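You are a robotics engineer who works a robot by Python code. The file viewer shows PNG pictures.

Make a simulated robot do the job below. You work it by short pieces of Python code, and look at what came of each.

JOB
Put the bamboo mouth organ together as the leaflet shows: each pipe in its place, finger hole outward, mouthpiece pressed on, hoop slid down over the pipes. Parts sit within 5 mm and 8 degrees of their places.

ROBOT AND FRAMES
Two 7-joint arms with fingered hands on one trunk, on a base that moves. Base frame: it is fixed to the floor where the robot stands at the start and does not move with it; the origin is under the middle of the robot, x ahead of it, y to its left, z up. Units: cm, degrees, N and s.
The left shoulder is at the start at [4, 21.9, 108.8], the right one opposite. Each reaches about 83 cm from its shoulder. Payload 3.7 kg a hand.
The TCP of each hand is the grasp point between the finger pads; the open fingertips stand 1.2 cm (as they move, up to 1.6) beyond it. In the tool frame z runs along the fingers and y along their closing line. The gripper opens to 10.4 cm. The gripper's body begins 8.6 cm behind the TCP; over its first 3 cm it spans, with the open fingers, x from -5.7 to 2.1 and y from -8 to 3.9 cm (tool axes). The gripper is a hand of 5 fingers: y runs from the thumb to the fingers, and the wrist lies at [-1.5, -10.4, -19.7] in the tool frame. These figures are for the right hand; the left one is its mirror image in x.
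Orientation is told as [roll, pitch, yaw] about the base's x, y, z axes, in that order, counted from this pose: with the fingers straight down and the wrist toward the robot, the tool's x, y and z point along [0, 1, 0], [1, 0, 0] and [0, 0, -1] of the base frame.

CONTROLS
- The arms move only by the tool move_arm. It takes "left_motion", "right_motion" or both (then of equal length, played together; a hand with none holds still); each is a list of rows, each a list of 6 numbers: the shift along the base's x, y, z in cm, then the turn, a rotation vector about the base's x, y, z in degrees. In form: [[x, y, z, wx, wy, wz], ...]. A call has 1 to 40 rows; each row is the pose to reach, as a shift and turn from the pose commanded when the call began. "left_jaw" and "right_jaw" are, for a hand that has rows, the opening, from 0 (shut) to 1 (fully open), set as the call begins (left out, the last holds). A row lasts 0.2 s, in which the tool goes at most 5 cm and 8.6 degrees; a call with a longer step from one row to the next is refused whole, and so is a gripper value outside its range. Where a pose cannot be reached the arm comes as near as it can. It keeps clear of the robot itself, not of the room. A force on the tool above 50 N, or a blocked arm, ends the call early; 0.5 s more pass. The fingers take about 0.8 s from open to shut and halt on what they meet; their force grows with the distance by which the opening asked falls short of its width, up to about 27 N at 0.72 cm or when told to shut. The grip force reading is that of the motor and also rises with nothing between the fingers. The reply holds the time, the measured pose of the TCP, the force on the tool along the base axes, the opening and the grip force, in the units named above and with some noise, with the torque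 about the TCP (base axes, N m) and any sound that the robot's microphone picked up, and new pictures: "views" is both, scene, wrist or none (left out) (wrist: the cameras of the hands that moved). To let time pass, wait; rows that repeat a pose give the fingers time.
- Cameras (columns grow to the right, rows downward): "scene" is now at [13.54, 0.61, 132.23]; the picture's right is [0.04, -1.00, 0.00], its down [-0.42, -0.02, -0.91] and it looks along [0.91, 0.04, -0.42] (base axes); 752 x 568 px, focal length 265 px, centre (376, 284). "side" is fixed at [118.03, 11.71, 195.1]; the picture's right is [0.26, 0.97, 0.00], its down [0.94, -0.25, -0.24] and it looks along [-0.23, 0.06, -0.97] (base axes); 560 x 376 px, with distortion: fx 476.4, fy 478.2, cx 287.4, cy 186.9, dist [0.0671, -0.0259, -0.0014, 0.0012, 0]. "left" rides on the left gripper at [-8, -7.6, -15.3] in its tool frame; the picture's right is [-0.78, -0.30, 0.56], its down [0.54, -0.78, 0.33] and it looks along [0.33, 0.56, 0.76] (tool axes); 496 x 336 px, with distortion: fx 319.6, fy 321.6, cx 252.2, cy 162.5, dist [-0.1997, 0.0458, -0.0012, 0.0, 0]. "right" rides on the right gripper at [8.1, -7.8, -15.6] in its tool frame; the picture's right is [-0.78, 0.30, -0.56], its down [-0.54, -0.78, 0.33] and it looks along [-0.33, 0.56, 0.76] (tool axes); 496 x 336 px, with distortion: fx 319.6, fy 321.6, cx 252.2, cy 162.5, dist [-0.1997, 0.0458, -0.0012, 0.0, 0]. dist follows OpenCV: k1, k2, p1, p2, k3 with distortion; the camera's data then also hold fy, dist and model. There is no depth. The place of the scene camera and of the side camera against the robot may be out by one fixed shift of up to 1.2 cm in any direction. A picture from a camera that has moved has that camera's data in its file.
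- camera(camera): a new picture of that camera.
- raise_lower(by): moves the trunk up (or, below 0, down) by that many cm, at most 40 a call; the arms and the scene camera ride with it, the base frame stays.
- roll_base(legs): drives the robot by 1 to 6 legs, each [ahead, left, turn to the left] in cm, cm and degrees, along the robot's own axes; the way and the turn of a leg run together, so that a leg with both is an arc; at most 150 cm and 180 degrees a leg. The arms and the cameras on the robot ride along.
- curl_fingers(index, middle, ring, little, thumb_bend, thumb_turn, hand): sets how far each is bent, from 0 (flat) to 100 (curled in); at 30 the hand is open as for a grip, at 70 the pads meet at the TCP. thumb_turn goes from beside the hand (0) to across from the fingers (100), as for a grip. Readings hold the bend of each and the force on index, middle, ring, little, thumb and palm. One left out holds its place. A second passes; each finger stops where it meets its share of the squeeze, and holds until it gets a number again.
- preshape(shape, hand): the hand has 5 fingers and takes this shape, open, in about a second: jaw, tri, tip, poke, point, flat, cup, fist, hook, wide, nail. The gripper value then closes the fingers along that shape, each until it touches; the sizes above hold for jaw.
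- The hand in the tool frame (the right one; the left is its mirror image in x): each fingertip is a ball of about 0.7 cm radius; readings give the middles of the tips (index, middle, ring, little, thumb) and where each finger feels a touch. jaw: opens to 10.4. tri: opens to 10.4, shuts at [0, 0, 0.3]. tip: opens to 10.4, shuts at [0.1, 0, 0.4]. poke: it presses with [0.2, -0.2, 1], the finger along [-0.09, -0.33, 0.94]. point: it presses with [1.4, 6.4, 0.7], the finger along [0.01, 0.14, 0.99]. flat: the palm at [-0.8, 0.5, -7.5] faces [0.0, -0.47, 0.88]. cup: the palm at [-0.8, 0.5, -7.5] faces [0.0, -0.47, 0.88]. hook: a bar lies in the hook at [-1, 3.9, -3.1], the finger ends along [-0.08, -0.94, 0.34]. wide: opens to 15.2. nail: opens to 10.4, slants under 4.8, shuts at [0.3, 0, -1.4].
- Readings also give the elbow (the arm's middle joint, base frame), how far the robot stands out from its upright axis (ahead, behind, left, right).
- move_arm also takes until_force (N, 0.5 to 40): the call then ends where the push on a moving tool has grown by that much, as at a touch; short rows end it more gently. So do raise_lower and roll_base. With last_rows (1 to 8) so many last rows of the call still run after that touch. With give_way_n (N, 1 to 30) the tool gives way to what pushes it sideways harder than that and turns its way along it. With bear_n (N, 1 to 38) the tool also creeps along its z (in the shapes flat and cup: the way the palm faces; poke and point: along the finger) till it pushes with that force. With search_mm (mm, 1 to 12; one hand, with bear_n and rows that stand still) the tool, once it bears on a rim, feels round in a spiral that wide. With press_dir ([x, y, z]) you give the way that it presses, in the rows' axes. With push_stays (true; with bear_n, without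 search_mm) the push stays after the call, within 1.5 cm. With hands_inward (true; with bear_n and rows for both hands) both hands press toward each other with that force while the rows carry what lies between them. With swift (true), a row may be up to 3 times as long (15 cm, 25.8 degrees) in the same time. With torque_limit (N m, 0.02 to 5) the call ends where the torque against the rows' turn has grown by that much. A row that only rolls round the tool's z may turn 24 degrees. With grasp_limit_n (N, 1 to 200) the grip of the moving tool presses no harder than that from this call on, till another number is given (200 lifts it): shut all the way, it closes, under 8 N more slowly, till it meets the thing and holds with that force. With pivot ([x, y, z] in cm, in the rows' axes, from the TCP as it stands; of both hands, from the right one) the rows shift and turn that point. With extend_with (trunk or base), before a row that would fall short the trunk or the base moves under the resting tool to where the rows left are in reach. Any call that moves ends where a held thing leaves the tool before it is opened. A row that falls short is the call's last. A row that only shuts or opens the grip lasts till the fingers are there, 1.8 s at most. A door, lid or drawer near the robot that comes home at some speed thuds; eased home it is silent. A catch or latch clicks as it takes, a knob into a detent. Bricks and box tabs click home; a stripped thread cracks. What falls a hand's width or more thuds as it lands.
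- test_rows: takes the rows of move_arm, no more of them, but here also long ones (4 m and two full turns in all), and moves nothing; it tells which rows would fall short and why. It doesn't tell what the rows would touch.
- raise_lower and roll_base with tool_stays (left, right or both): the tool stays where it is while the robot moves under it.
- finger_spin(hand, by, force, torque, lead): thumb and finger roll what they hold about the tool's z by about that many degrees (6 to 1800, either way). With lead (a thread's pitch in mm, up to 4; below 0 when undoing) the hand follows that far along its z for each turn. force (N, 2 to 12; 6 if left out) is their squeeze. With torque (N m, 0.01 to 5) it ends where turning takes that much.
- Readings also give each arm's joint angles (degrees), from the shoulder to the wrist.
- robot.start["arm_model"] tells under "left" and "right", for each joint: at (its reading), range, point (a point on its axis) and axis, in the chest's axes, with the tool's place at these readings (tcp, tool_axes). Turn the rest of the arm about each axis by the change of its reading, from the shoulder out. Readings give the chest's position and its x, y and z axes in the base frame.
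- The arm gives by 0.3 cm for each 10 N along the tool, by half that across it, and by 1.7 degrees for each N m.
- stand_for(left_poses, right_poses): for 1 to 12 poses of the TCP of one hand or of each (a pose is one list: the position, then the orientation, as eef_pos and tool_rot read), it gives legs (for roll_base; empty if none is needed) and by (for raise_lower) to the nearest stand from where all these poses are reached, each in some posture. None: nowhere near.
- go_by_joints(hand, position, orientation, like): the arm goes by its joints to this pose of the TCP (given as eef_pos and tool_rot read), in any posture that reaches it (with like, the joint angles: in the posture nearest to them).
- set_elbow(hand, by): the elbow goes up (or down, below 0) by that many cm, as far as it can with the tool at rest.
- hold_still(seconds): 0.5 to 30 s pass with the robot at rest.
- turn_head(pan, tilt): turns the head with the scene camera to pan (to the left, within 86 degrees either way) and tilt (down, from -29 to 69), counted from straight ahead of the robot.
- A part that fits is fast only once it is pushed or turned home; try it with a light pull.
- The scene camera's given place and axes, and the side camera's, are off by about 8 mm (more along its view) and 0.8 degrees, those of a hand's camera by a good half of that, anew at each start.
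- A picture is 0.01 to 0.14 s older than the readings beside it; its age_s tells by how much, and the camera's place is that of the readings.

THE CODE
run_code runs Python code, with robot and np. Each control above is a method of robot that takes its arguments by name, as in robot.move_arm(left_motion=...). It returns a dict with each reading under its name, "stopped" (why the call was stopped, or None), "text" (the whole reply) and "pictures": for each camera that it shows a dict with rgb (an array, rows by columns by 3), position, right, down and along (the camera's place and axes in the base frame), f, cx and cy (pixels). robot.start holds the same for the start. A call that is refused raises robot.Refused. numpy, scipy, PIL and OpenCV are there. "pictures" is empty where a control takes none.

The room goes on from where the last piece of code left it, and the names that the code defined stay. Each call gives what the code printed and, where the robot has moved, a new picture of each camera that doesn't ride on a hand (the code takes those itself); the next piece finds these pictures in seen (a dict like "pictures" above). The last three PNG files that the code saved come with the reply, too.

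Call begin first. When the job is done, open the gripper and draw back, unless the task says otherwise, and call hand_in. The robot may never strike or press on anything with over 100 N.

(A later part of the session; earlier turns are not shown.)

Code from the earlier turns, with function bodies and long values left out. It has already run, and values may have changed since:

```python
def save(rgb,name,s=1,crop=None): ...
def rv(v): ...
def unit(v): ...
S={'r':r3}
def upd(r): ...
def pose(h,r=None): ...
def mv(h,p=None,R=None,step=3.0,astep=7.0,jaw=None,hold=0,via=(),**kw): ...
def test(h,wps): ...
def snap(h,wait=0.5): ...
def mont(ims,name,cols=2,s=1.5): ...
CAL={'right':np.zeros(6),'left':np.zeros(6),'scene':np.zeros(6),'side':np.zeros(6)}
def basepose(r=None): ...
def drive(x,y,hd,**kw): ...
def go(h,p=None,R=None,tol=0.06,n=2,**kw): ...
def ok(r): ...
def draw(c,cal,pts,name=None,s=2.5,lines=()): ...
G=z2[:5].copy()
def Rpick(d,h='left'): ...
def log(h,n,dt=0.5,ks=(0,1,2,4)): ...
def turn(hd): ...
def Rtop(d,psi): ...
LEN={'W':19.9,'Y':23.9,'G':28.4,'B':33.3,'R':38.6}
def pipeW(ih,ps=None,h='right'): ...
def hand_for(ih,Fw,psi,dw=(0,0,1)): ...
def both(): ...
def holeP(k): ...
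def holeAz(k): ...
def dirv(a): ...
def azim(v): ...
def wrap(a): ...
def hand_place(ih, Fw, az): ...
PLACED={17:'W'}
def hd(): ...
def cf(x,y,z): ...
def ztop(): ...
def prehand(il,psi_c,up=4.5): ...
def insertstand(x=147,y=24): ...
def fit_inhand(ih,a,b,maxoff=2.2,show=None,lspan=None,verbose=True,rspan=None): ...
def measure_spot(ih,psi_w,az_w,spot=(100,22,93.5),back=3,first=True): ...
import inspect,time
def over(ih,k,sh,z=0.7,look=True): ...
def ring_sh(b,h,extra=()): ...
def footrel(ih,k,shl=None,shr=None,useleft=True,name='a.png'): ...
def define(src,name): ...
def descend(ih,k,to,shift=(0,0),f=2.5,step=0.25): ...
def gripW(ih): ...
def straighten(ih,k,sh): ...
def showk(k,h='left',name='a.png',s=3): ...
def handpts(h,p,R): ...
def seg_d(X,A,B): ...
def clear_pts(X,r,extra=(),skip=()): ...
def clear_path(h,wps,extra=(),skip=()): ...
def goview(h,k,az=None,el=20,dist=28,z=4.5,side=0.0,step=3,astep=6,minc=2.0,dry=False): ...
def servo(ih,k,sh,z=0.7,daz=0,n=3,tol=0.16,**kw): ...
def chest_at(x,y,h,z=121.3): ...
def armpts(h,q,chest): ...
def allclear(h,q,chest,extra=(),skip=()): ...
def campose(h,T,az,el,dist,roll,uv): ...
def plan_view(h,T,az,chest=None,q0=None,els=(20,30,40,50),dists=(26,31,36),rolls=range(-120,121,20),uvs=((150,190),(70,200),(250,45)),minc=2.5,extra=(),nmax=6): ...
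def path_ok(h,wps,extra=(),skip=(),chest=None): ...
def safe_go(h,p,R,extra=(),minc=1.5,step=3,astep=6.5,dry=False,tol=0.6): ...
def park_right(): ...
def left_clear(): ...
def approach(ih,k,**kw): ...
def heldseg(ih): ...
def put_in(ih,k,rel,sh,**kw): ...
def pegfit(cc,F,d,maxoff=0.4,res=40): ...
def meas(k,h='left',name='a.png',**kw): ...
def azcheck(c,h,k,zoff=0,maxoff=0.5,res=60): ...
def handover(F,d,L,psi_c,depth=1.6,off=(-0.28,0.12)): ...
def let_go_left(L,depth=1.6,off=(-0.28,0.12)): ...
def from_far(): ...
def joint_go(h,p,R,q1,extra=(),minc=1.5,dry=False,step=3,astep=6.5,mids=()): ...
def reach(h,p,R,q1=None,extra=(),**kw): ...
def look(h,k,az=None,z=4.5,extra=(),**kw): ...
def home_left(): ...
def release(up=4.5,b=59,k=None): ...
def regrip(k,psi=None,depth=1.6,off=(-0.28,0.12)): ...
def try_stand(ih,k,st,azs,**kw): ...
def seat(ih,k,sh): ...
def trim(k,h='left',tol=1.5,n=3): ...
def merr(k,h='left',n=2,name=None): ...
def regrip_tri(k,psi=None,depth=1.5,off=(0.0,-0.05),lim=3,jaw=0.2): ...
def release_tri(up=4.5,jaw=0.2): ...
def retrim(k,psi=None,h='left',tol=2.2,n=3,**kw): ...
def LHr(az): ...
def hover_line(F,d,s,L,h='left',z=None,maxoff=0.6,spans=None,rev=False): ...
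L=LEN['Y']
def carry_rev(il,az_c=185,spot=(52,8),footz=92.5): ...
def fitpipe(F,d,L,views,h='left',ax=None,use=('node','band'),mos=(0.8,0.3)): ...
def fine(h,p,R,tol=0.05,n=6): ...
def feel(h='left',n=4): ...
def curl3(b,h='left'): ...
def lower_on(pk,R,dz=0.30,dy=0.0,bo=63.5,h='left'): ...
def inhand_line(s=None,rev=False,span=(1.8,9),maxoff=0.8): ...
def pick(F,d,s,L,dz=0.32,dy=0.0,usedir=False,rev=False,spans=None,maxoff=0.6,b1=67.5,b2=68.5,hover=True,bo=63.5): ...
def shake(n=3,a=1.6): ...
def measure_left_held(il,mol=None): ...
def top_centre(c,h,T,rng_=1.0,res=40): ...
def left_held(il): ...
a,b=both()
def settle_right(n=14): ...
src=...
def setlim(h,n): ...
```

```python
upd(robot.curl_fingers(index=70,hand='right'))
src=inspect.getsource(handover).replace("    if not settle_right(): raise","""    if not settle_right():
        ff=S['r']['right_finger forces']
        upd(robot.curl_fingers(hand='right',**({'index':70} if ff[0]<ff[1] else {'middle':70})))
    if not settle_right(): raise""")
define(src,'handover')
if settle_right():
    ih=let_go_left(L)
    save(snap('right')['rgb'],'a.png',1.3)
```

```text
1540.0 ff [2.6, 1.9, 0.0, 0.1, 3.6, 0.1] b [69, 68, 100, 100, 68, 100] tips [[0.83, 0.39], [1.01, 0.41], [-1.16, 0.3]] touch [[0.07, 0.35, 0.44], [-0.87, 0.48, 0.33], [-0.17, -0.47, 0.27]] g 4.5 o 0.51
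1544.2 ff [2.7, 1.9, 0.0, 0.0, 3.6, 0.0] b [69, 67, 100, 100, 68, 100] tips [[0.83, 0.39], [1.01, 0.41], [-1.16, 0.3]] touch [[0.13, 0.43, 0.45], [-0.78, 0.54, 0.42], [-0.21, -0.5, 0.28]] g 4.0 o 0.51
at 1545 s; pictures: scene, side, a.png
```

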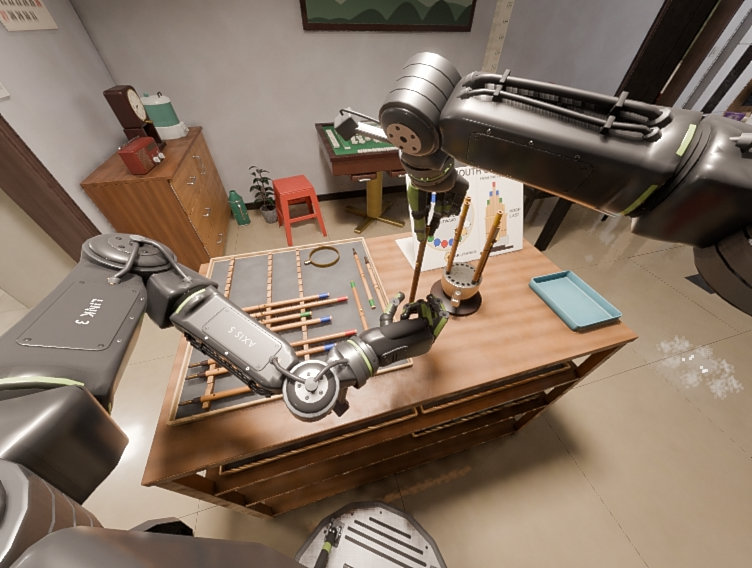

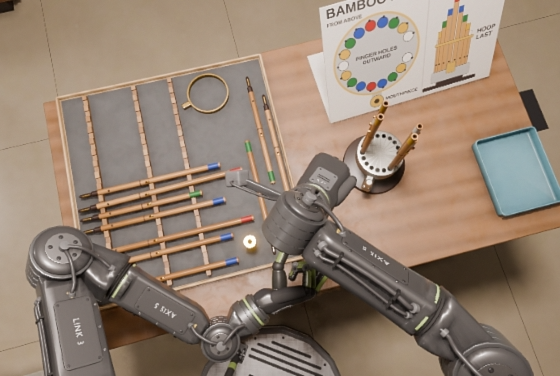

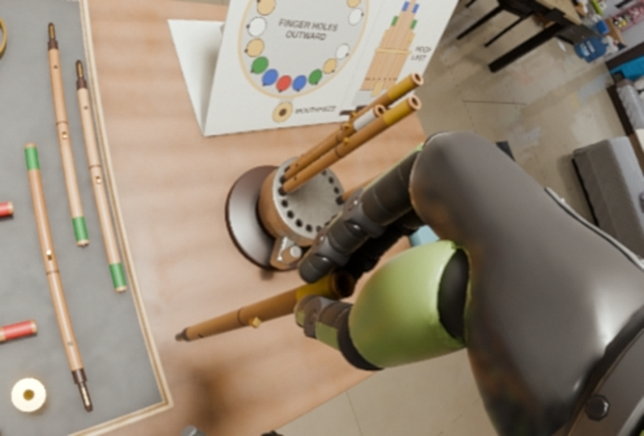

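```python
def heldseg(ih,k_=None):
    F,d=pipeW(ih);s=[(F,F+ih['L']*d)]
    return s+([(holeP(k_),holeP(k_)+[0,0,ih['L']])] if k_ else [])
curl3(69)
print(reach('left',cf(48,26,104),Rtop([0,0,1],hd()-20),extra=heldseg(ih),tol=1.5),S['r']['left_joint angles'])
insertstand(147,26)
define(inspect.getsource(measure_spot).replace("ok(go('left',pl-3*Rl[:,2],Rl,jaw=0.02,tol=1))","curl3(69)\n        if not reach('left',pl-3*Rl[:,2],Rl,extra=heldseg(ih),tol=1): raise RuntimeError('left path')"),'measure_spot')
ih=measure_spot(ih,126,290,spot=(101,21,93.5))
```

```text
joint path clearance 2.9 every row is in reach
True [91.8, 69.6, -88.4, 116.0, 73.4, -59.7, 31.1]
[147.3   26.22 179.8 ]
1556.9 ff [2.8, 1.9, 0.0, 0.0, 3.4, 0.1] b [69, 67, 100, 100, 68, 100] tips [[0.71, 0.41], [1.01, 0.41], [-1.16, 0.3]] touch [[0.13, 0.36, 0.37], [-0.79, 0.64, 0.42], [-0.12, -0.57, 0.31]] g 4.4 o 0.48
path clearance 5.4 margin 24
F [ 0.64 -0.76 22.74] d [ -4.3   4.8 -99.8] tl [-0.02 -0.12 -0.03] res [ 0.3 -0.2 -0.1 -0.   0.   0.2 -0.1 -0.1  0.5  2.7] LM [(14.3, 0.0), (4.3, -0.03), (14.3, 0.0), (4.3, 0.0)]
F [ 0.8  -1.03 22.83] d [ -4.8   5.3 -99.7] tl [-0.1  -0.19 -0.04] res [ 0.2 -0.1 -0.  -0.1  0.1  0.1 -0.2 -0.   1.1  2.2] LM [(14.3, 0.0), (4.3, -0.03), (14.3, 0.0), (4.3, 0.0)]
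hole az 297.1 th -8 s 6.92 c 0.72 delta 171.2
at 1568 s; pictures: scene, side, a.png
```

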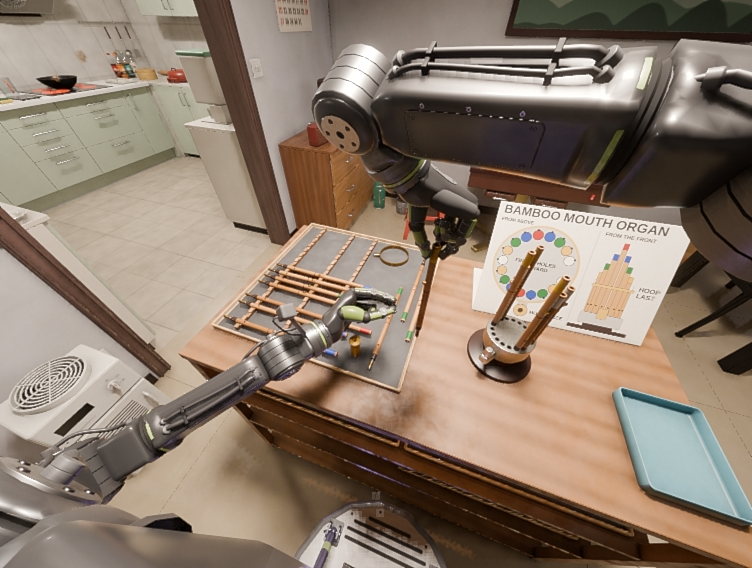

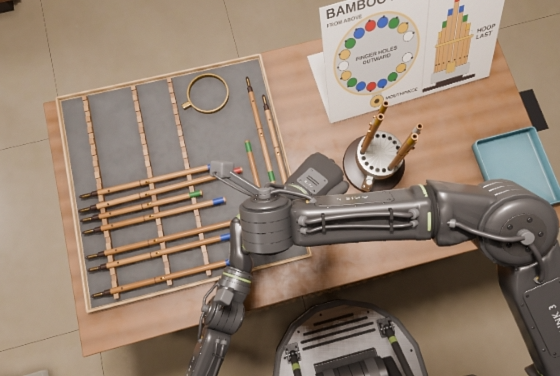

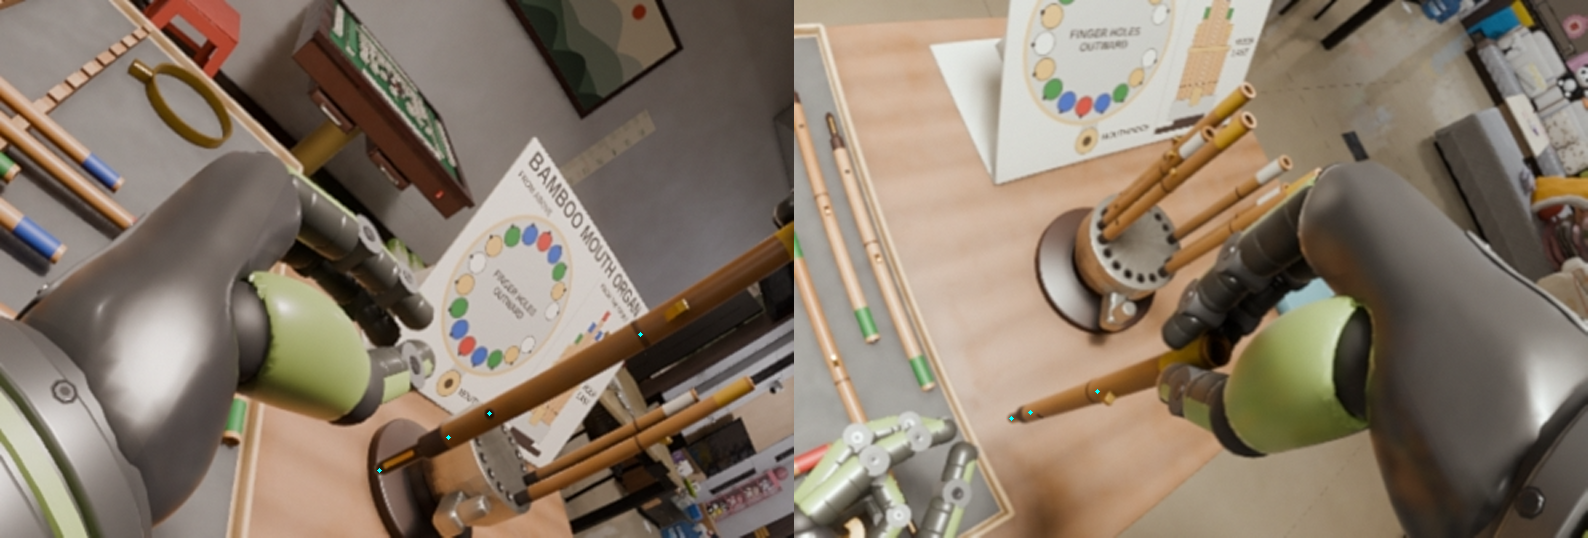

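```python
k=2
left_clear()
def halfway(ih,az,psi,r=11,h=3.2):
    F,d=pipeW(ih);a0=azim(F-G[:3]);da=wrap(az-a0);y0=azim(pose('right')[1][:,1]);n=int(abs(da)/25)+1
    wps=[hand_for(ih,G[:3]+r*dirv(a0+da*i/n)+[0,0,h],y0+wrap(psi-y0)*(i+1)/(n+1)) for i in range(n+1)]
    c,mg,e,q=path_ok('right',wps);t=test('right',wps)['text'].split('\n')[0];print('path',round(c,1),mg,t)
    if not t.startswith('every') or c<0.5: raise RuntimeError('path')
    ok(go('right',*wps[-1],via=wps[:-1],step=1.5,astep=4,tol=0.5))
halfway(ih,10,205)
reach('left',np.array([105,5,104.]),Rtop([0,0,1],165),tol=1.5)
r=drive(149,42,208,tool_stays='right');print(basepose(),pose('right')[0],pose('left')[0],r['stopped'])
approach(ih,k)
x=look('left',k,300,z=2.5,extra=heldseg(ih,k),els=(24,32),dists=(28,32),rolls=range(-40,181,20),uvs=((160,170),))
ih,rel,sh=footrel(ih,k,name='b.png')
```

```text
path 6.2 3.266263607482955 every row is in reach
path clearance 9.4 margin 12
[ 148.53   42.03 -152.  ] [102.54  42.52 117.67] [121.66   3.26 104.04] None
seat clearance {'pipes': 1.0, 'chest': 15.3, 'leaflet': 24.1, 'table': 25.6}
path 5.5 14.536218045937403 every row is in reach
1595.5 ff [2.8, 2.1, 0.1, 0.0, 3.6, 0.1] b [69, 67, 100, 100, 68, 100] tips [[0.71, 0.41], [1.05, 0.54], [-1.16, 0.33]] touch [[0.06, 0.45, 0.45], [-0.88, 0.64, 0.44], [-0.18, -0.45, 0.34]] g 4.5 o 0.46
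path clearance 3.4 margin 7
look left 2 300 24 32 (160, 170) 180 [46.5, 15.2, -64.0, 102.1, 59.4, -52.7, 165.5]
rel [-0.26  2.96  2.34] moved [-0.19  0.49] shl [ 0.47 -0.54] 7 shr [-0.04  0.1 ] 7 peg -0.05 sc 12.6 lean [ 0.15 -0.94]
at 1602 s; pictures: scene, side, b.png
```

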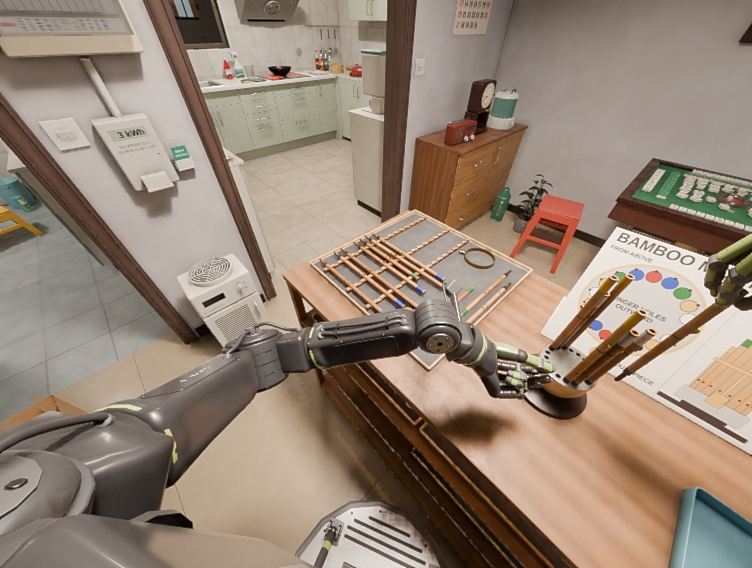

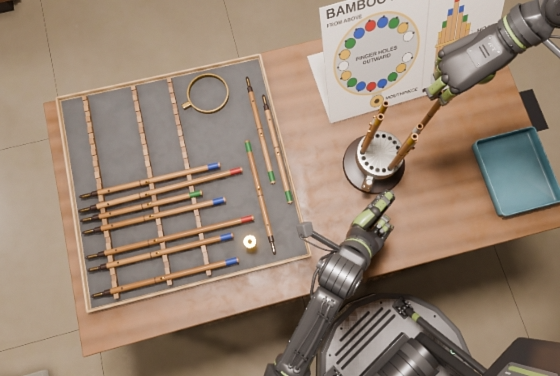

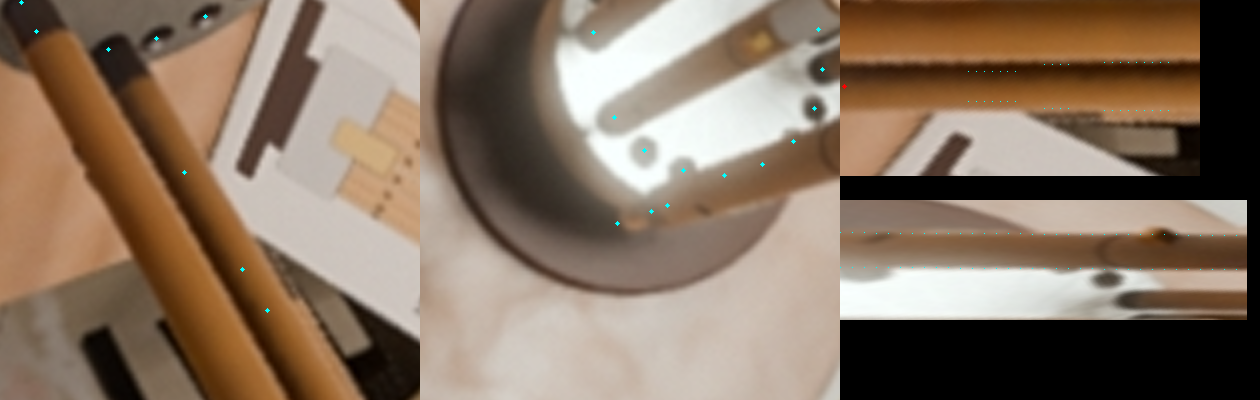

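```python
ih=dict(fit_inhand(ih,None,S['b'],maxoff=0.5),u=ih['u'])
def move_over(ih,k,sh,z=0.7,side=0.0,daz=0):
    az=holeAz(k);via=[hand_place(ih,holeP(k)+np.array([sh[0],sh[1],z+0.3])+1.0*dirv(az)+side*dirv(az+90),az+daz)]
    p,R=hand_place(ih,holeP(k)+np.array([sh[0],sh[1],z])+0.3*side*dirv(az+90),az+daz)
    r=mv('right',p,R,via=via,step=0.5,astep=2,until_force=2.5,hold=1)
    if r['stopped']: raise RuntimeError('touch on the way in')
    go('right',p,R,tol=0.08,n=1)
def centre(ih,k,n=3,tol=0.15,**kw):
    for i in range(n+1):
        ih,rel,sh=footrel(ih,k,**kw)
        if np.linalg.norm(rel[:2])<tol or i==n or np.linalg.norm(rel[:2])>0.9: break
        p,R=pose('right');mv('right',p-0.85*np.array([rel[0],rel[1],0]),R,step=0.15,hold=1)
    return ih,rel,sh
move_over(ih,k,sh,side=0.4)
ih,rel,sh=centre(ih,k,name='b.png')
```

```text
F [ 0.08 -0.93 22.86] d [ -1.7   4.8 -99.9] tl [0. 0. 0.] res [ 0.1 -2.   0. ] LM [(14.3, 0.03)]
rel [-0.15  0.03  0.78] moved [-0.01 -0.06] shl [ 0.46 -0.54] 7 shr [-0.02  0.06] 7 peg 0.03 sc 9.0 lean [ 0.09 -0.01]
rel [-0.07 -0.09  0.8 ] moved [-0.03 -0.07] shl [ 0.46 -0.54] 7 shr [0.01 0.05] 7 peg 0.05 sc 8.8 lean [0.06 0.14]
at 1606 s; pictures: scene, side, b.png
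```

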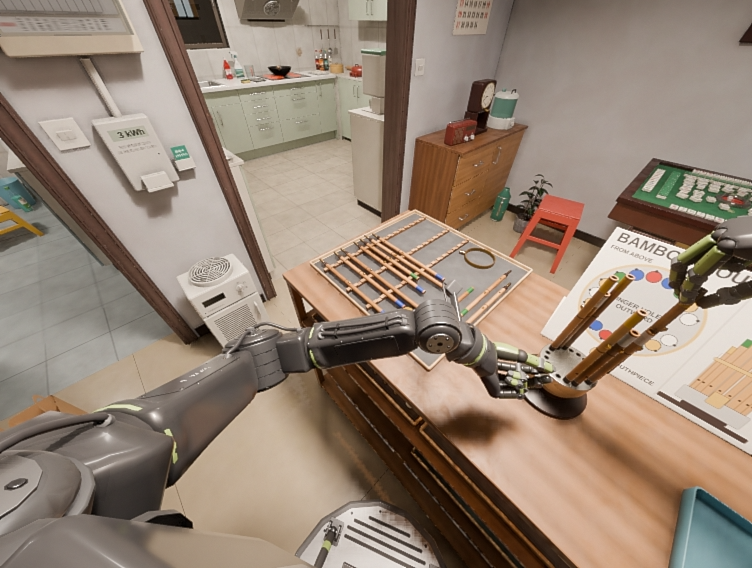

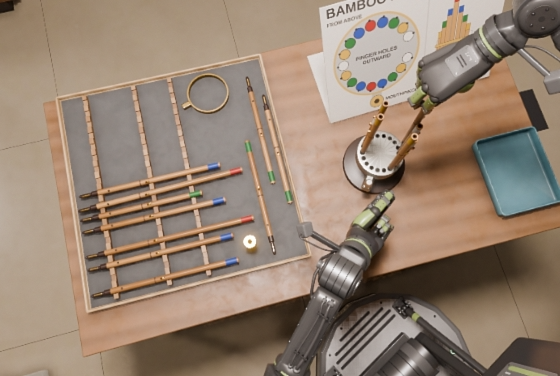

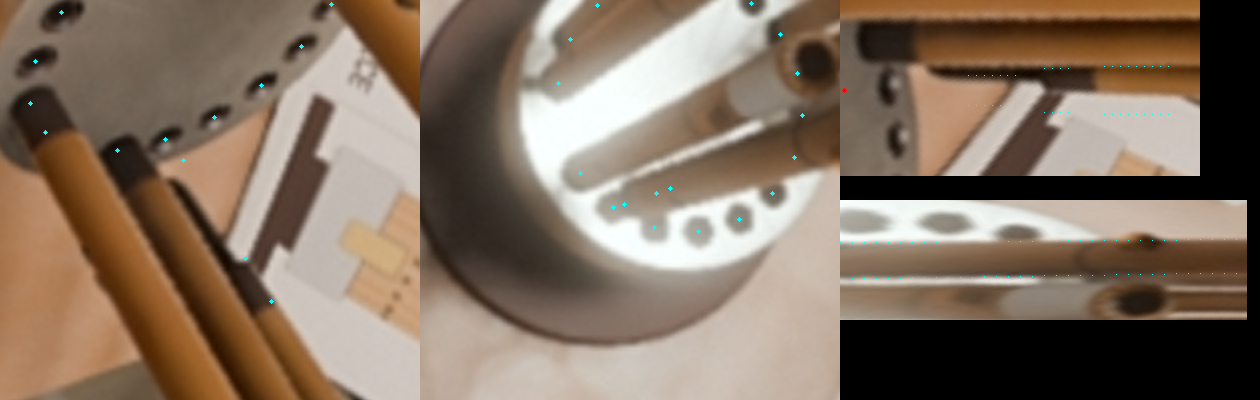

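```python
def bump(ih,v):
    F,d=pipeW(ih);g=gripW(ih);F2=F+np.array([v[0],v[1],0]);p,R=pose('right');out=dict(ih);out['F']=R.T@(F2-p);out['d']=R.T@unit(g-F2);out['u']=unit(ih['u']-(ih['u']@out['d'])*out['d']);return out
ih=bump(ih,0.5*dirv(44))
p,R=hand_place(ih,holeP(k)+[sh[0],sh[1],0.7],holeAz(k));mv('right',p,R,step=0.2,astep=0.6,hold=1);go('right',p,R,tol=0.08,n=1)
ih,rel,sh=centre(ih,k,name='b.png')
```

```text
rel [0.25 0.25 0.8 ] moved [0.05 0.33] shl [ 0.46 -0.54] 7 shr [-0.01  0.12] 7 peg -0.18 sc 9.5 lean [-0.41 -0.86]
rel [-0.04 -0.06  0.77] moved [-0.13 -0.17] shl [ 0.47 -0.56] 8 shr [-0.07 -0.  ] 7 peg 0.17 sc 13.2 lean [ 0.01 -0.41]
at 1611 s; pictures: scene, side, b.png
```

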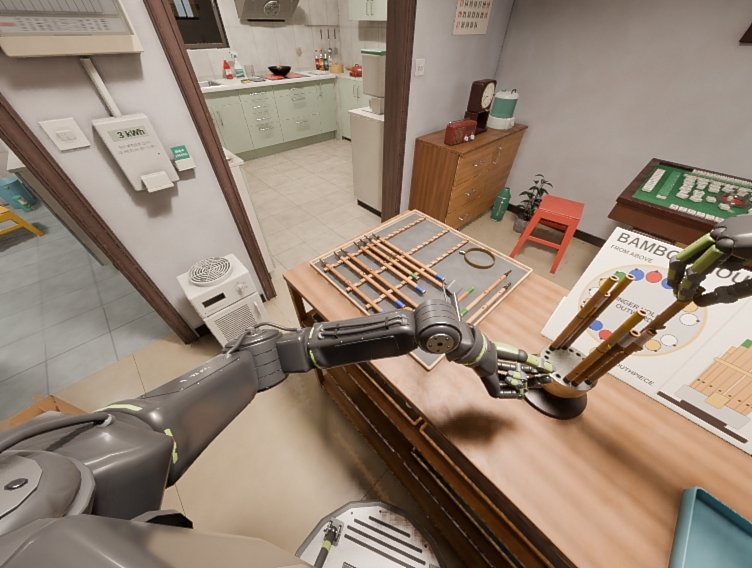

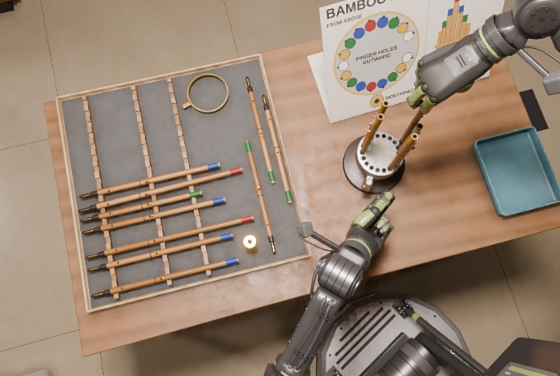

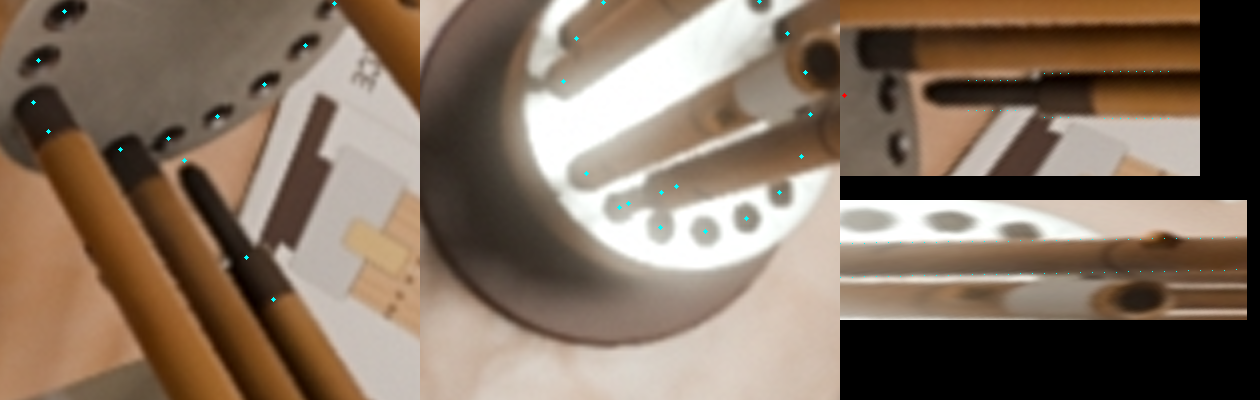

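```python
ih=put_in(ih,k,rel,sh,name='b.png')
release_tri(5,0.2);PLACED[2]='Y'
x=look('right',2,92,els=(20,30),dists=(26,30),rolls=range(-80,41,20),uvs=((150,190),(230,70)))
e=merr(2,'right',name='a.png');merr(1,'right',name='c.png')
```

```text
foot [-0.16  0.03 -0.93] F [-0.1, 0.5, 0.2] ff [2.8, 2.3, 0.0, 0.0, 3.6, 0.1]
rel [-0.05 -0.04 -0.93] moved [0.11 0.01] shl [ 0.46 -0.56] 8 shr [0.02 0.1 ] 7 peg -0.09 sc 12.0 lean [-0.27 -0.45]
foot [ 0.22  0.26 -2.5 ] F [0.3, 0.5, -1.1] ff [2.7, 2.1, 0.1, 0.0, 3.6, 0.0]
foot [ 0.16  0.08 -3.15] F [0.3, 0.3, -0.7] ff [2.6, 2.2, 0.1, 0.0, 3.6, 0.0]
path clearance 2.2 margin 16
look right 2 92 20 26 (230, 70) -20 [70.9, 66.1, -82.8, 57.1, 149.0, -71.7, -113.5]
  err 2 [1.4 0.7]
  err 1 [0.5 1.5]
at 1626 s; pictures: scene, side, b.png, a.png, c.png
```

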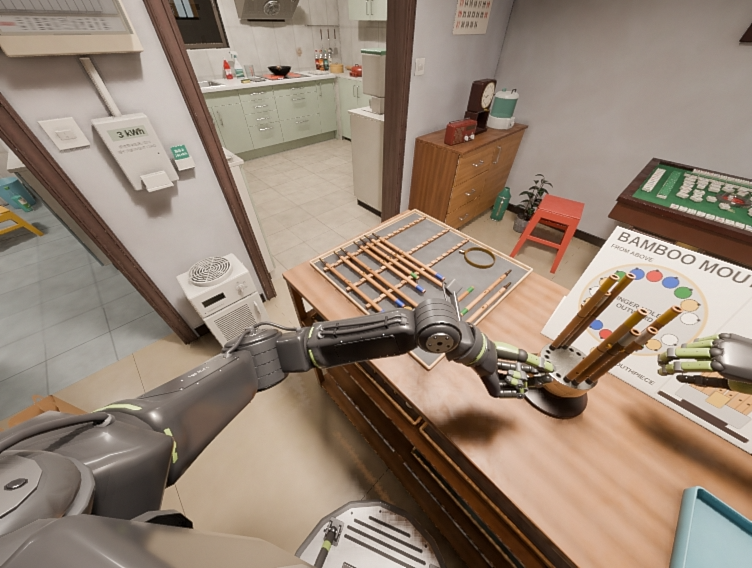

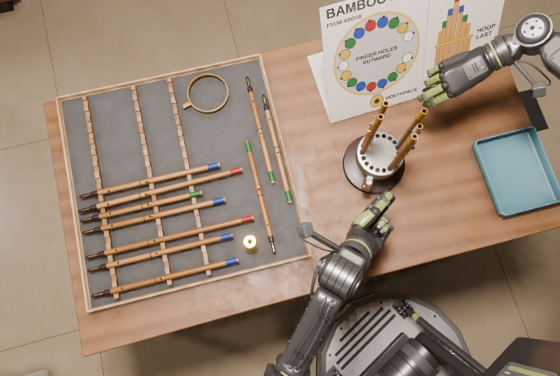

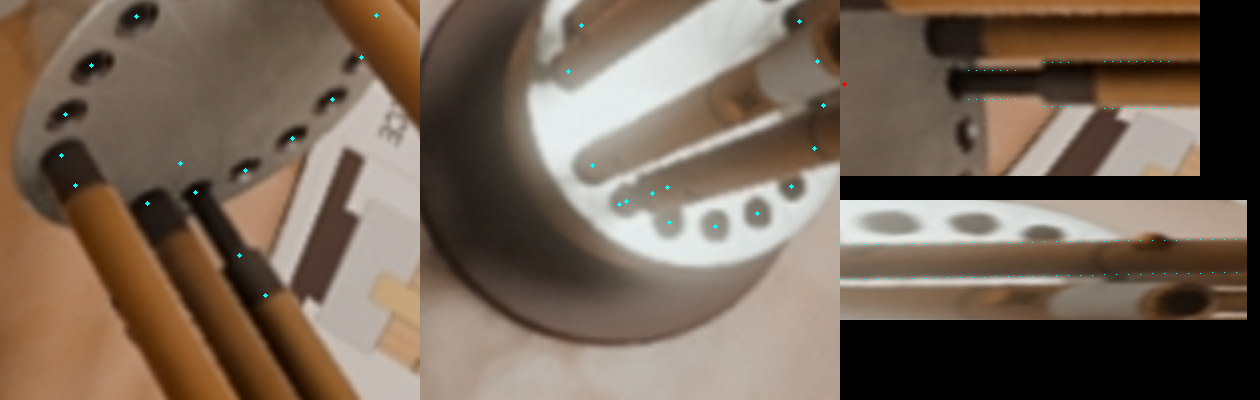

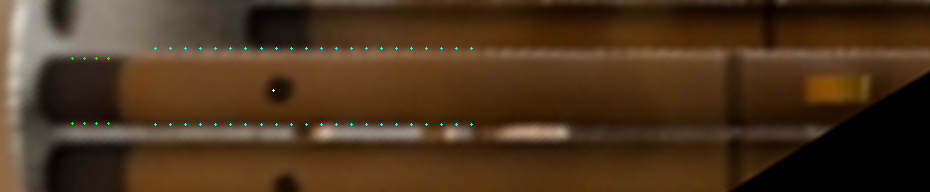

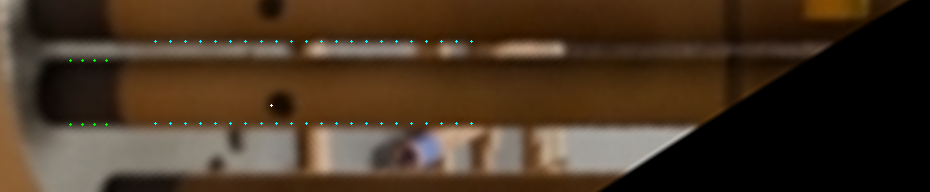

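```python
def pickstand(x=149,y=-2,h=145):
    if wrap(basepose()[2]-180)>5: turn(180)
    drive(x,y,basepose()[2]);turn(h);print(basepose())
def park_right():
    tgt=cf(30,-40,S['r']['chest position'][2]-2);Rt=Rtop([0,0,1],hd()+10)
    p,R=pose('right')
    if R[2,2]<-0.9 and np.linalg.norm((p-G[:3])[:2])<12 and p[2]<ztop()+3.4: ok(mv('right',np.array([p[0],p[1],ztop()+3.5]),R,step=1.5))
    if not reach('right',tgt,Rt,step=3.5,tol=1.5): raise RuntimeError('no path to park')
park_right();home_left();pickstand()
L=LEN['G'];Fg=np.array([106.7,12.0,83.3]);dg=np.array([-1.,0,0])
R=Rpick(-dg);pk=Fg+13.3*dg
curl3(63.5);print(reach('left',pk+[0,0,9],R,tol=0.3));ok(go('left',pk+[0,0,3.2],R,tol=0.1))
F2,d2,E,c=hover_line(Fg,dg,13.3,L,rev=True,maxoff=1.0)
save(draw(c,CAL['left'],[F2+s_*d2 for s_ in (0,4.3,6.9,13.3)],None,1.6),'a.png');print(F2,d2,S['r']['left_joint angles'])
```

```text
path clearance 6.1 margin 17
path clearance 5.0 margin 13
[149.75  -1.84 144.1 ]
path clearance 3.4 margin 31
True
hover: lateral [-0.16 -0.2 ] w [0.59 0.61] axial 0.19 {'collar': 0.2} dir [-1.    0.01  0.  ]
[106.51  12.14  83.3 ] [-1.    0.01  0.  ] [58.4, 49.4, -71.6, 83.2, 88.4, -48.0, -30.4]
at 1646 s; pictures: scene, side, a.png
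```

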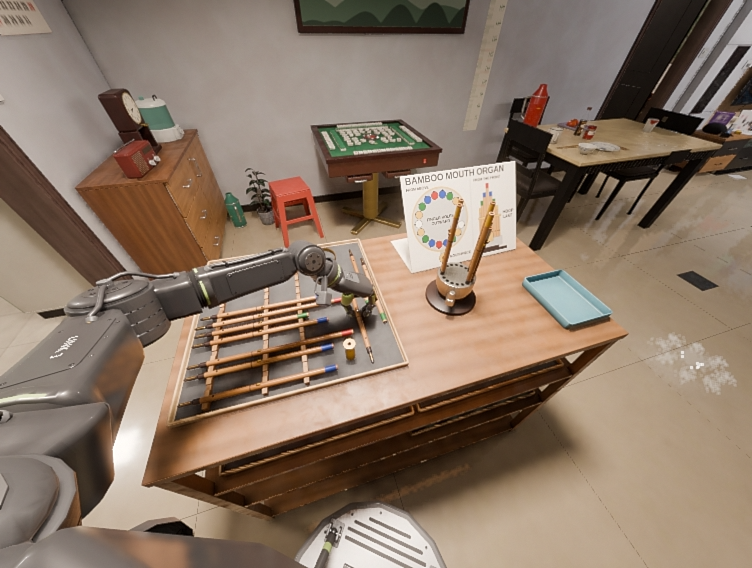

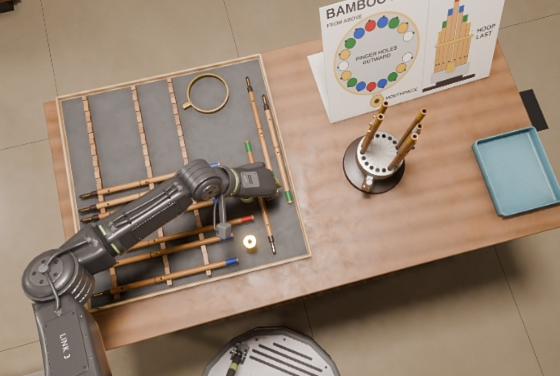

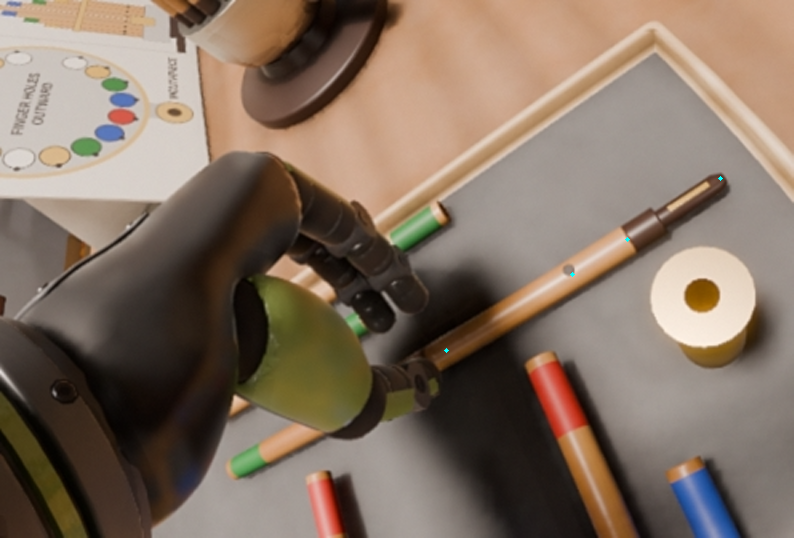

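```python
def floor_down(F,d,s,rev,tilt=-4,dy=0.0,bo=63.5):
    R=Rpick((-1 if rev else 1)*d)@rv([tilt,0,0]);pk=F+s*d;pt=pk-R@[0,-0.05-dy,0.36]
    curl3(bo);ok(go('left',pt+[0,0,2.0],R,tol=0.06))
    r=mv('left',pt+[0,0,0.5],R,step=0.4,until_force=3,hold=1)
    if r['stopped']: raise RuntimeError('early touch')
    for i in range(8):
        pc=pose('left')[0];mv('left',np.array([pt[0],pt[1],pc[2]-0.1]),R,hold=1);ff=S['r']['left_finger forces']
        print(pose('left')[0]-pt,ff)
        if ff[0]+ff[1]+ff[4]>0.8: break
    return R
Fg,dg=F2,unit(d2*[1,1,0])
R=floor_down(Fg,dg,13.3,True)
curl3(67.5);feel();inhand_line(span=(1.8,8));
```

```text
[-0.12 -0.02  0.27] [0.0, 0.1, 0.0, 0.0, 0.1, 0.1]
[ 0.01 -0.14  0.25] [0.1, 0.1, 0.0, 0.0, 0.1, 0.0]
[0.11 0.1  0.28] [0.1, 0.0, 0.0, 0.1, 3.1, 0.1]
  t 1657.2 z 83.91 Fz 3.34 ff [0.1 0.6 3.6] tipz [0.41 0.36 0.29] touchz [ nan 0.66 1.16] dz [ nan 0.3  0.87] y [  nan  0.46 -1.6 ] b [66.0, 67.0, 67.0]
offset at grip -0.09 along [ 0.    0.89 -0.46] slope 0.7 deg w [0.6  0.57]
at 1658 s; pictures: scene, side
```

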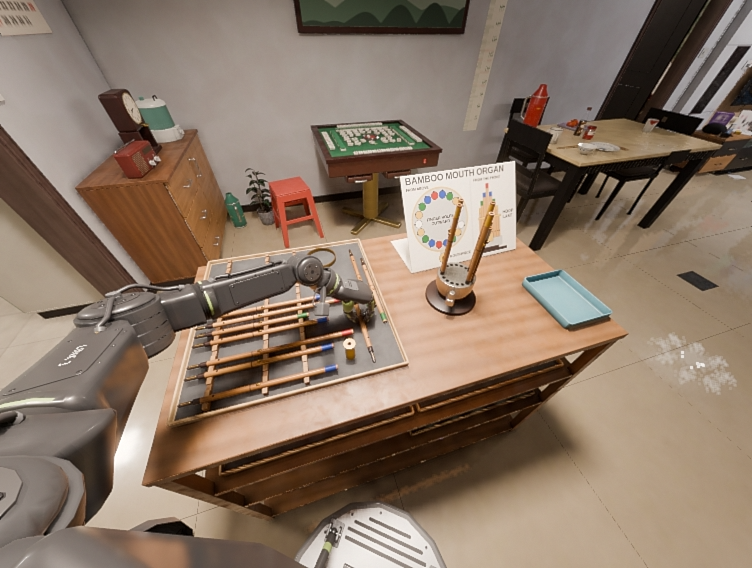

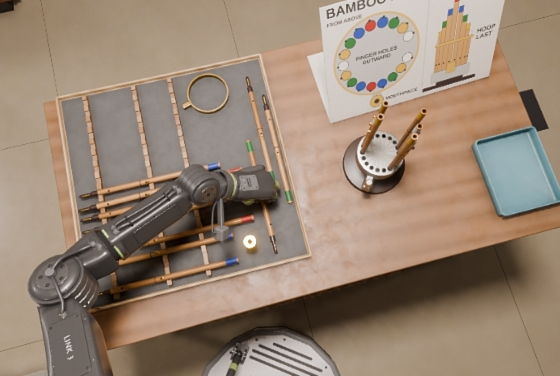

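```python
curl3(63.5);p,R=pose('left');mv('left',p+[0,0,0.8],R,step=0.4)
R=floor_down(Fg,dg,13.3,True,tilt=3)
print(S['r']['left_touch'],S['r']['left_fingertips'])
curl3(68);feel();inhand_line(span=(1.8,8));
```

```text
[0.01 0.12 0.66] [0.1, 0.0, 0.0, 0.0, 0.0, 0.0]
[ 0.03 -0.04  0.44] [0.1, 0.0, 0.0, 0.0, 0.1, 0.1]
[-0.25 -0.02  0.29] [0.0, 0.0, 0.0, 0.1, 0.1, 0.0]
[0.04 0.05 0.22] [1.3, 0.0, 0.0, 0.1, 0.0, 0.1]
[[-0.94, 1.67, 1.16], None, None, None, None] [[-0.58, 1.64, 0.37], [1.0, 1.61, 0.36], [2.52, -1.02, -6.25], [3.61, -0.92, -6.75], [0.23, -1.64, 0.27]]
  t 1670.3 z 83.93 Fz 1.71 ff [0.2 2.6 2.8] tipz [0.42 0.45 0.43] touchz [1.23 0.65 0.54] dz [0.81 0.2  0.11] y [ 1.52  0.62 -0.6 ] b [64.0, 66.0, 68.0]
offset at grip -0.02 along [-0.    0.89 -0.46] slope 1.1 deg w [0.61 0.58]
at 1671 s; pictures: scene, side
```

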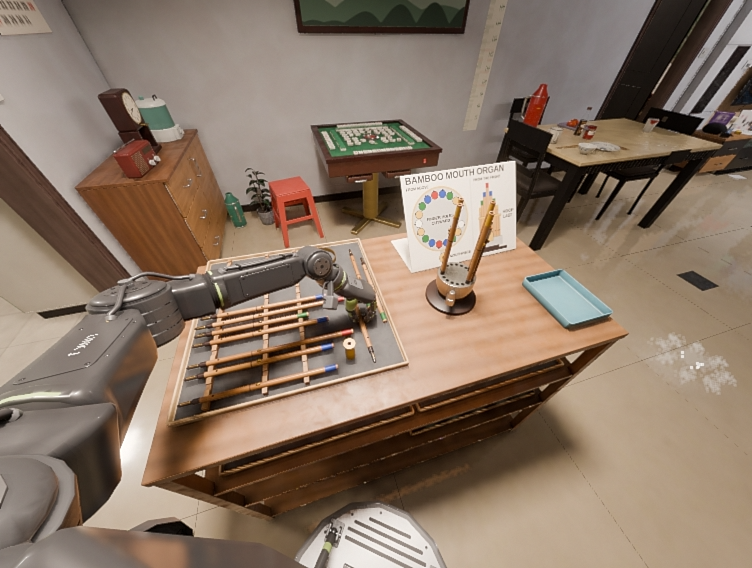

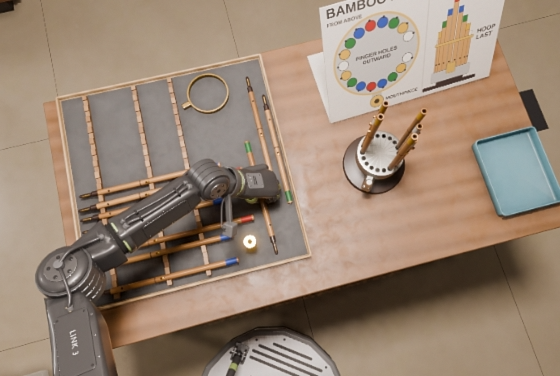

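```python
p,R=pose('left');r=mv('left',p+[0,0,0.5],R,step=0.17);feel(n=3);inhand_line(span=(1.8,8))
save(snap('left')['rgb'],'a.png',1.4)
```

```text
STOPPED stopped in row 3 (left hand): the held thing left the tool; the commanded pose is now the measured one
  t 1673.8 z 84.31 Fz 0.25 ff [0.1 0.1 0.1] tipz [0.42 0.36 0.16] touchz [nan nan nan] dz [nan nan nan] y [nan nan nan] b [64.0, 68.0, 67.0]
offset at grip 0.31 along [ 0.    0.89 -0.46] slope 3.5 deg w [0.55 0.52]
at 1675 s; pictures: scene, side, a.png
```

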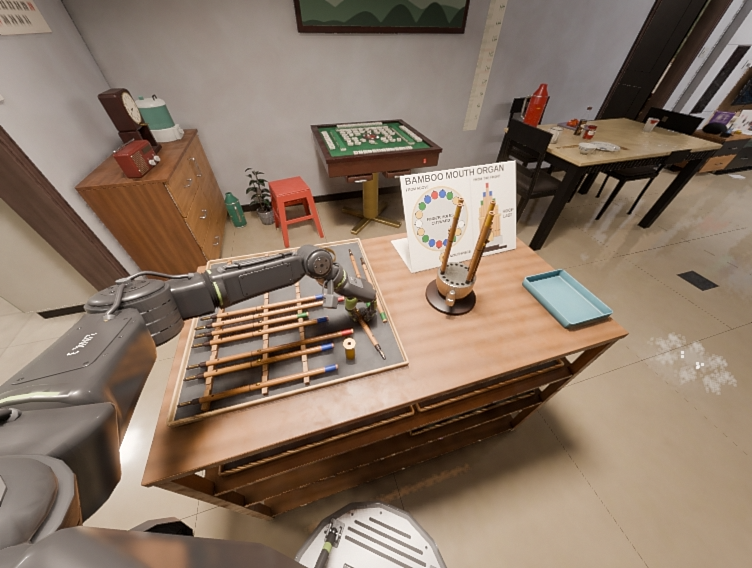

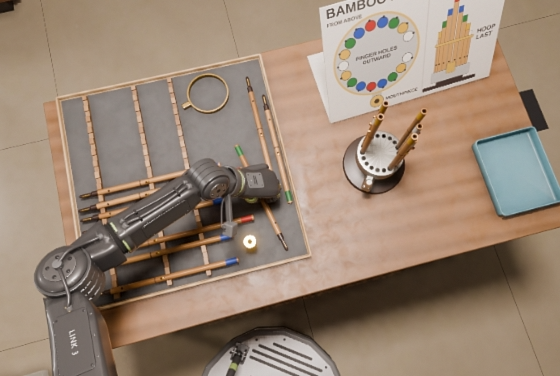

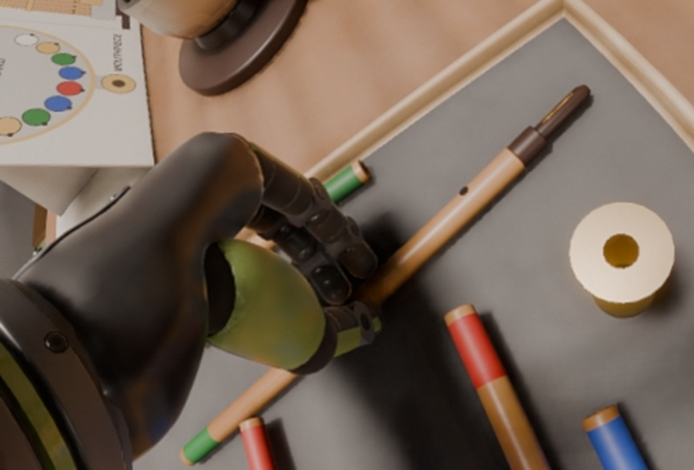

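```python
curl3(60);p,R=pose('left');ok(mv('left',p+[0,0,6],R,step=1))
R=Rpick(-dg);go('left',pose('left')[0],R,tol=0.3)
r=upd(robot.preshape(shape='nail',hand='left'));ims=[]
for j in (0.4,0.3,0.22,0.12,0.0):
    r=upd(robot.move_arm(left_motion=[[0,0,0,0,0,0]]*3,left_jaw=j,grasp_limit_n=10));T=r['left_fingertips'];print(j,r['left_opening'],T,r['left_bend'])
    if j in (0.22,0.0): ims.append(snap('left')['rgb'])
mont(ims,'a.png',2,1.5)
```

```text
0.4 4.15 [[-0.11, 2.76, -1.31], [0.91, -0.27, -4.79], [2.41, -0.69, -5.67], [3.65, -0.87, -6.2], [-0.11, -2.83, -1.44]] [63.0, 93.0, 95.0, 96.0, 41.0, 100.0]
0.3 3.16 [[-0.19, 2.16, -1.41], [0.97, -0.37, -4.7], [2.48, -0.65, -5.48], [3.68, -0.83, -6.1], [-0.19, -2.39, -1.52]] [70.0, 93.0, 95.0, 96.0, 50.0, 100.0]
0.22 2.18 [[-0.29, 1.84, -1.29], [0.97, -0.37, -4.7], [2.48, -0.65, -5.48], [3.57, -0.77, -6.17], [-0.24, -1.86, -1.47]] [72.0, 93.0, 95.0, 96.0, 50.0, 100.0]
0.12 1.29 [[-0.37, 1.45, -1.28], [0.97, -0.37, -4.7], [2.48, -0.65, -5.48], [3.61, -0.87, -6.1], [-0.16, -1.53, -1.51]] [73.0, 93.0, 95.0, 96.0, 50.0, 100.0]
0.0 0.0 [[-0.77, 0.19, -1.39], [0.87, -0.27, -5.12], [2.49, -0.66, -5.98], [3.6, -0.73, -6.55], [-0.17, -0.59, -1.6]] [77.0, 96.0, 98.0, 99.0, 51.0, 100.0]
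at 1688 s; pictures: scene, side, a.png
```

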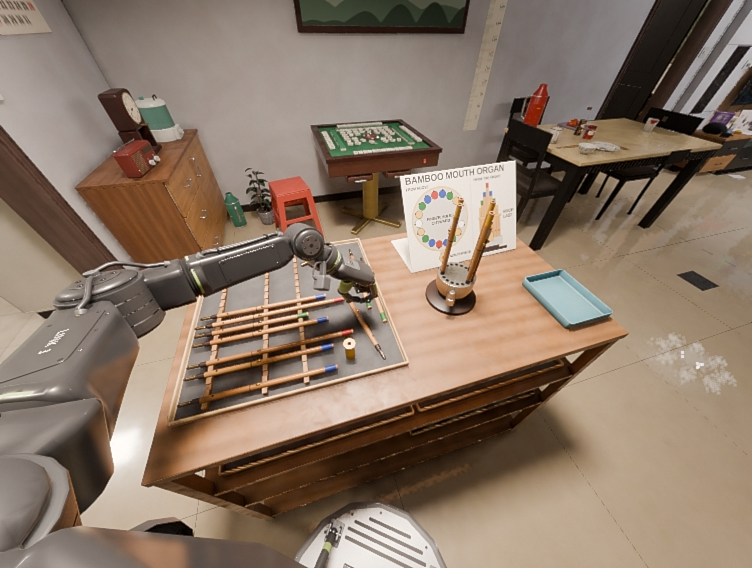

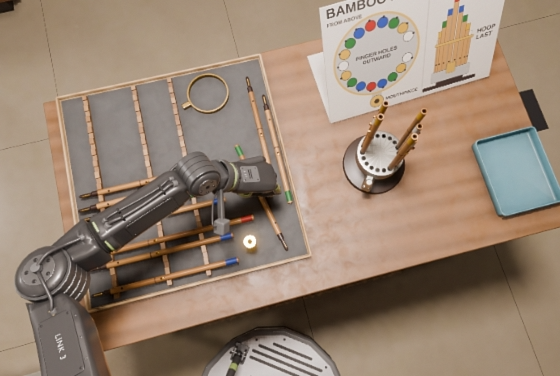

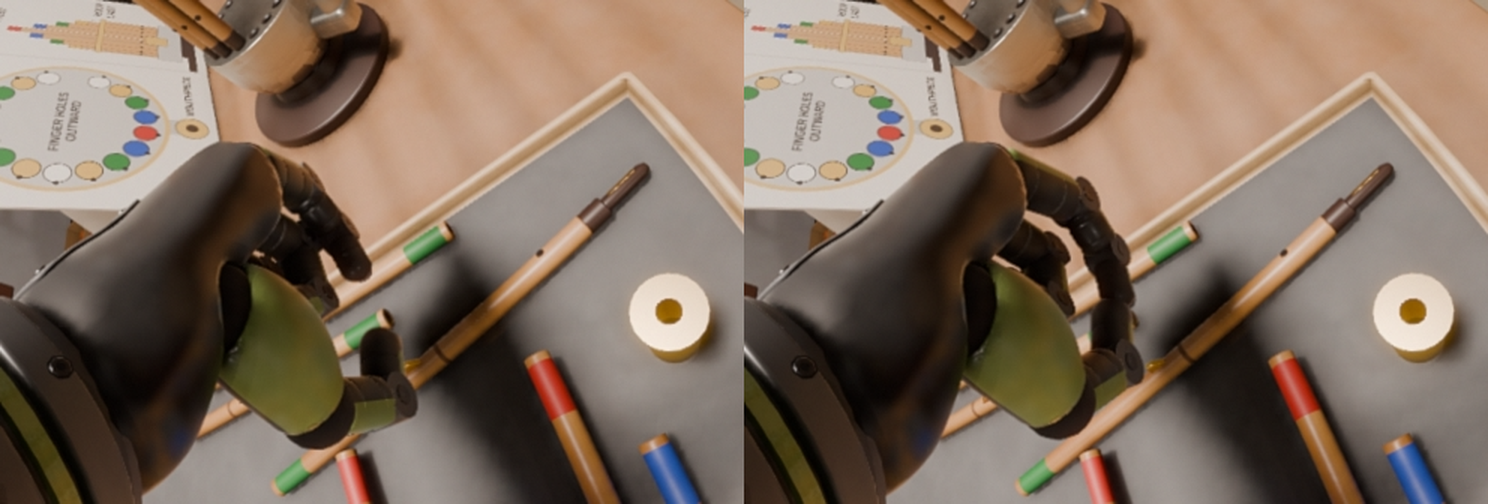

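```python
import inspect,time
c=snap('left');print(pose('left'));save(c['rgb'],'a.png',1.8)
s_=robot.camera(camera='side')['pictures']['side'];save(s_['rgb'],'b.png',2)
```

```text
    ins=np.clip(((f_[...,0]-f_[...,2])/f_[...,0]-0.08)/0.15,0,1)
    bam=ndi.uniform_filter1d(bam,int(res*1.1),axis=0)
    idx=np.where(valid)[0][::3];sa,sb=ss[idx[0]],ss[idx[-1]];t=(ss[idx]-sa)/(sb-sa)
    for rr in (r*0.92,r*0.97,r*1.02):
        e1=samp(A-rr,B-rr);e2=samp(A+rr,B+rr);sc_=np.sqrt(e1*e2*(0.3+samp(A-rr+0.12,B-rr+0.12,ins))*(0.3+samp(A+rr-0.12,B+rr-0.12,ins)))*bm
        i,j=np.unravel_index(np.argmax(sc_),sc_.shape)
        if best is None or sc_[i,j]>best[0]:best=(sc_[i,j],o[i],o[j],rr)
    _,a,b,rr=best;E=[]
    f=np.arange(-0.06,0.0601,0.006);A,B=np.meshgrid(f,f,indexing='ij')
    for sg in (-1,1):
        sc_=ndi.gaussian_filter(samp(A+a+sg*rr,B+b+sg*rr),1.5);i,j=np.unravel_index(np.argmax(sc_),sc_.shape)
        E.append((a+sg*rr+f[i],b+sg*rr+f[j]))
    E=np.array(E);ca,cb=E.mean(0);w=(E[1]-E[0])/2
    out=dict(cam=cc['position'],Pa=F+sa*d+ca*n,Pb=F+sb*d+cb*n,sa=sa,sb=sb,w=w,D=D,score=best[0],off=(ca,cb))
    out['N']=unit(np.cross(out['Pa']-out['cam'],out['Pb']-out['cam']))
    if show:
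        im=im.copy()
        for e in E:
            for k_ in range(0,len(idx),4): cv2.circle(im,(int(idx[k_]),int(round((half+e[0]*(1-t[k_])+e[1]*t[k_])*res))),0,(0,255,255),-1)
        out['im']=im
    return out

(array([93.37, 12.37, 90.34]), array([[-1.  ,  0.01,  0.  ],
       [ 0.01,  1.  ,  0.  ],
       [ 0.  ,  0.  , -1.  ]]))
at 1689 s; pictures: scene, side, a.png, b.png
```

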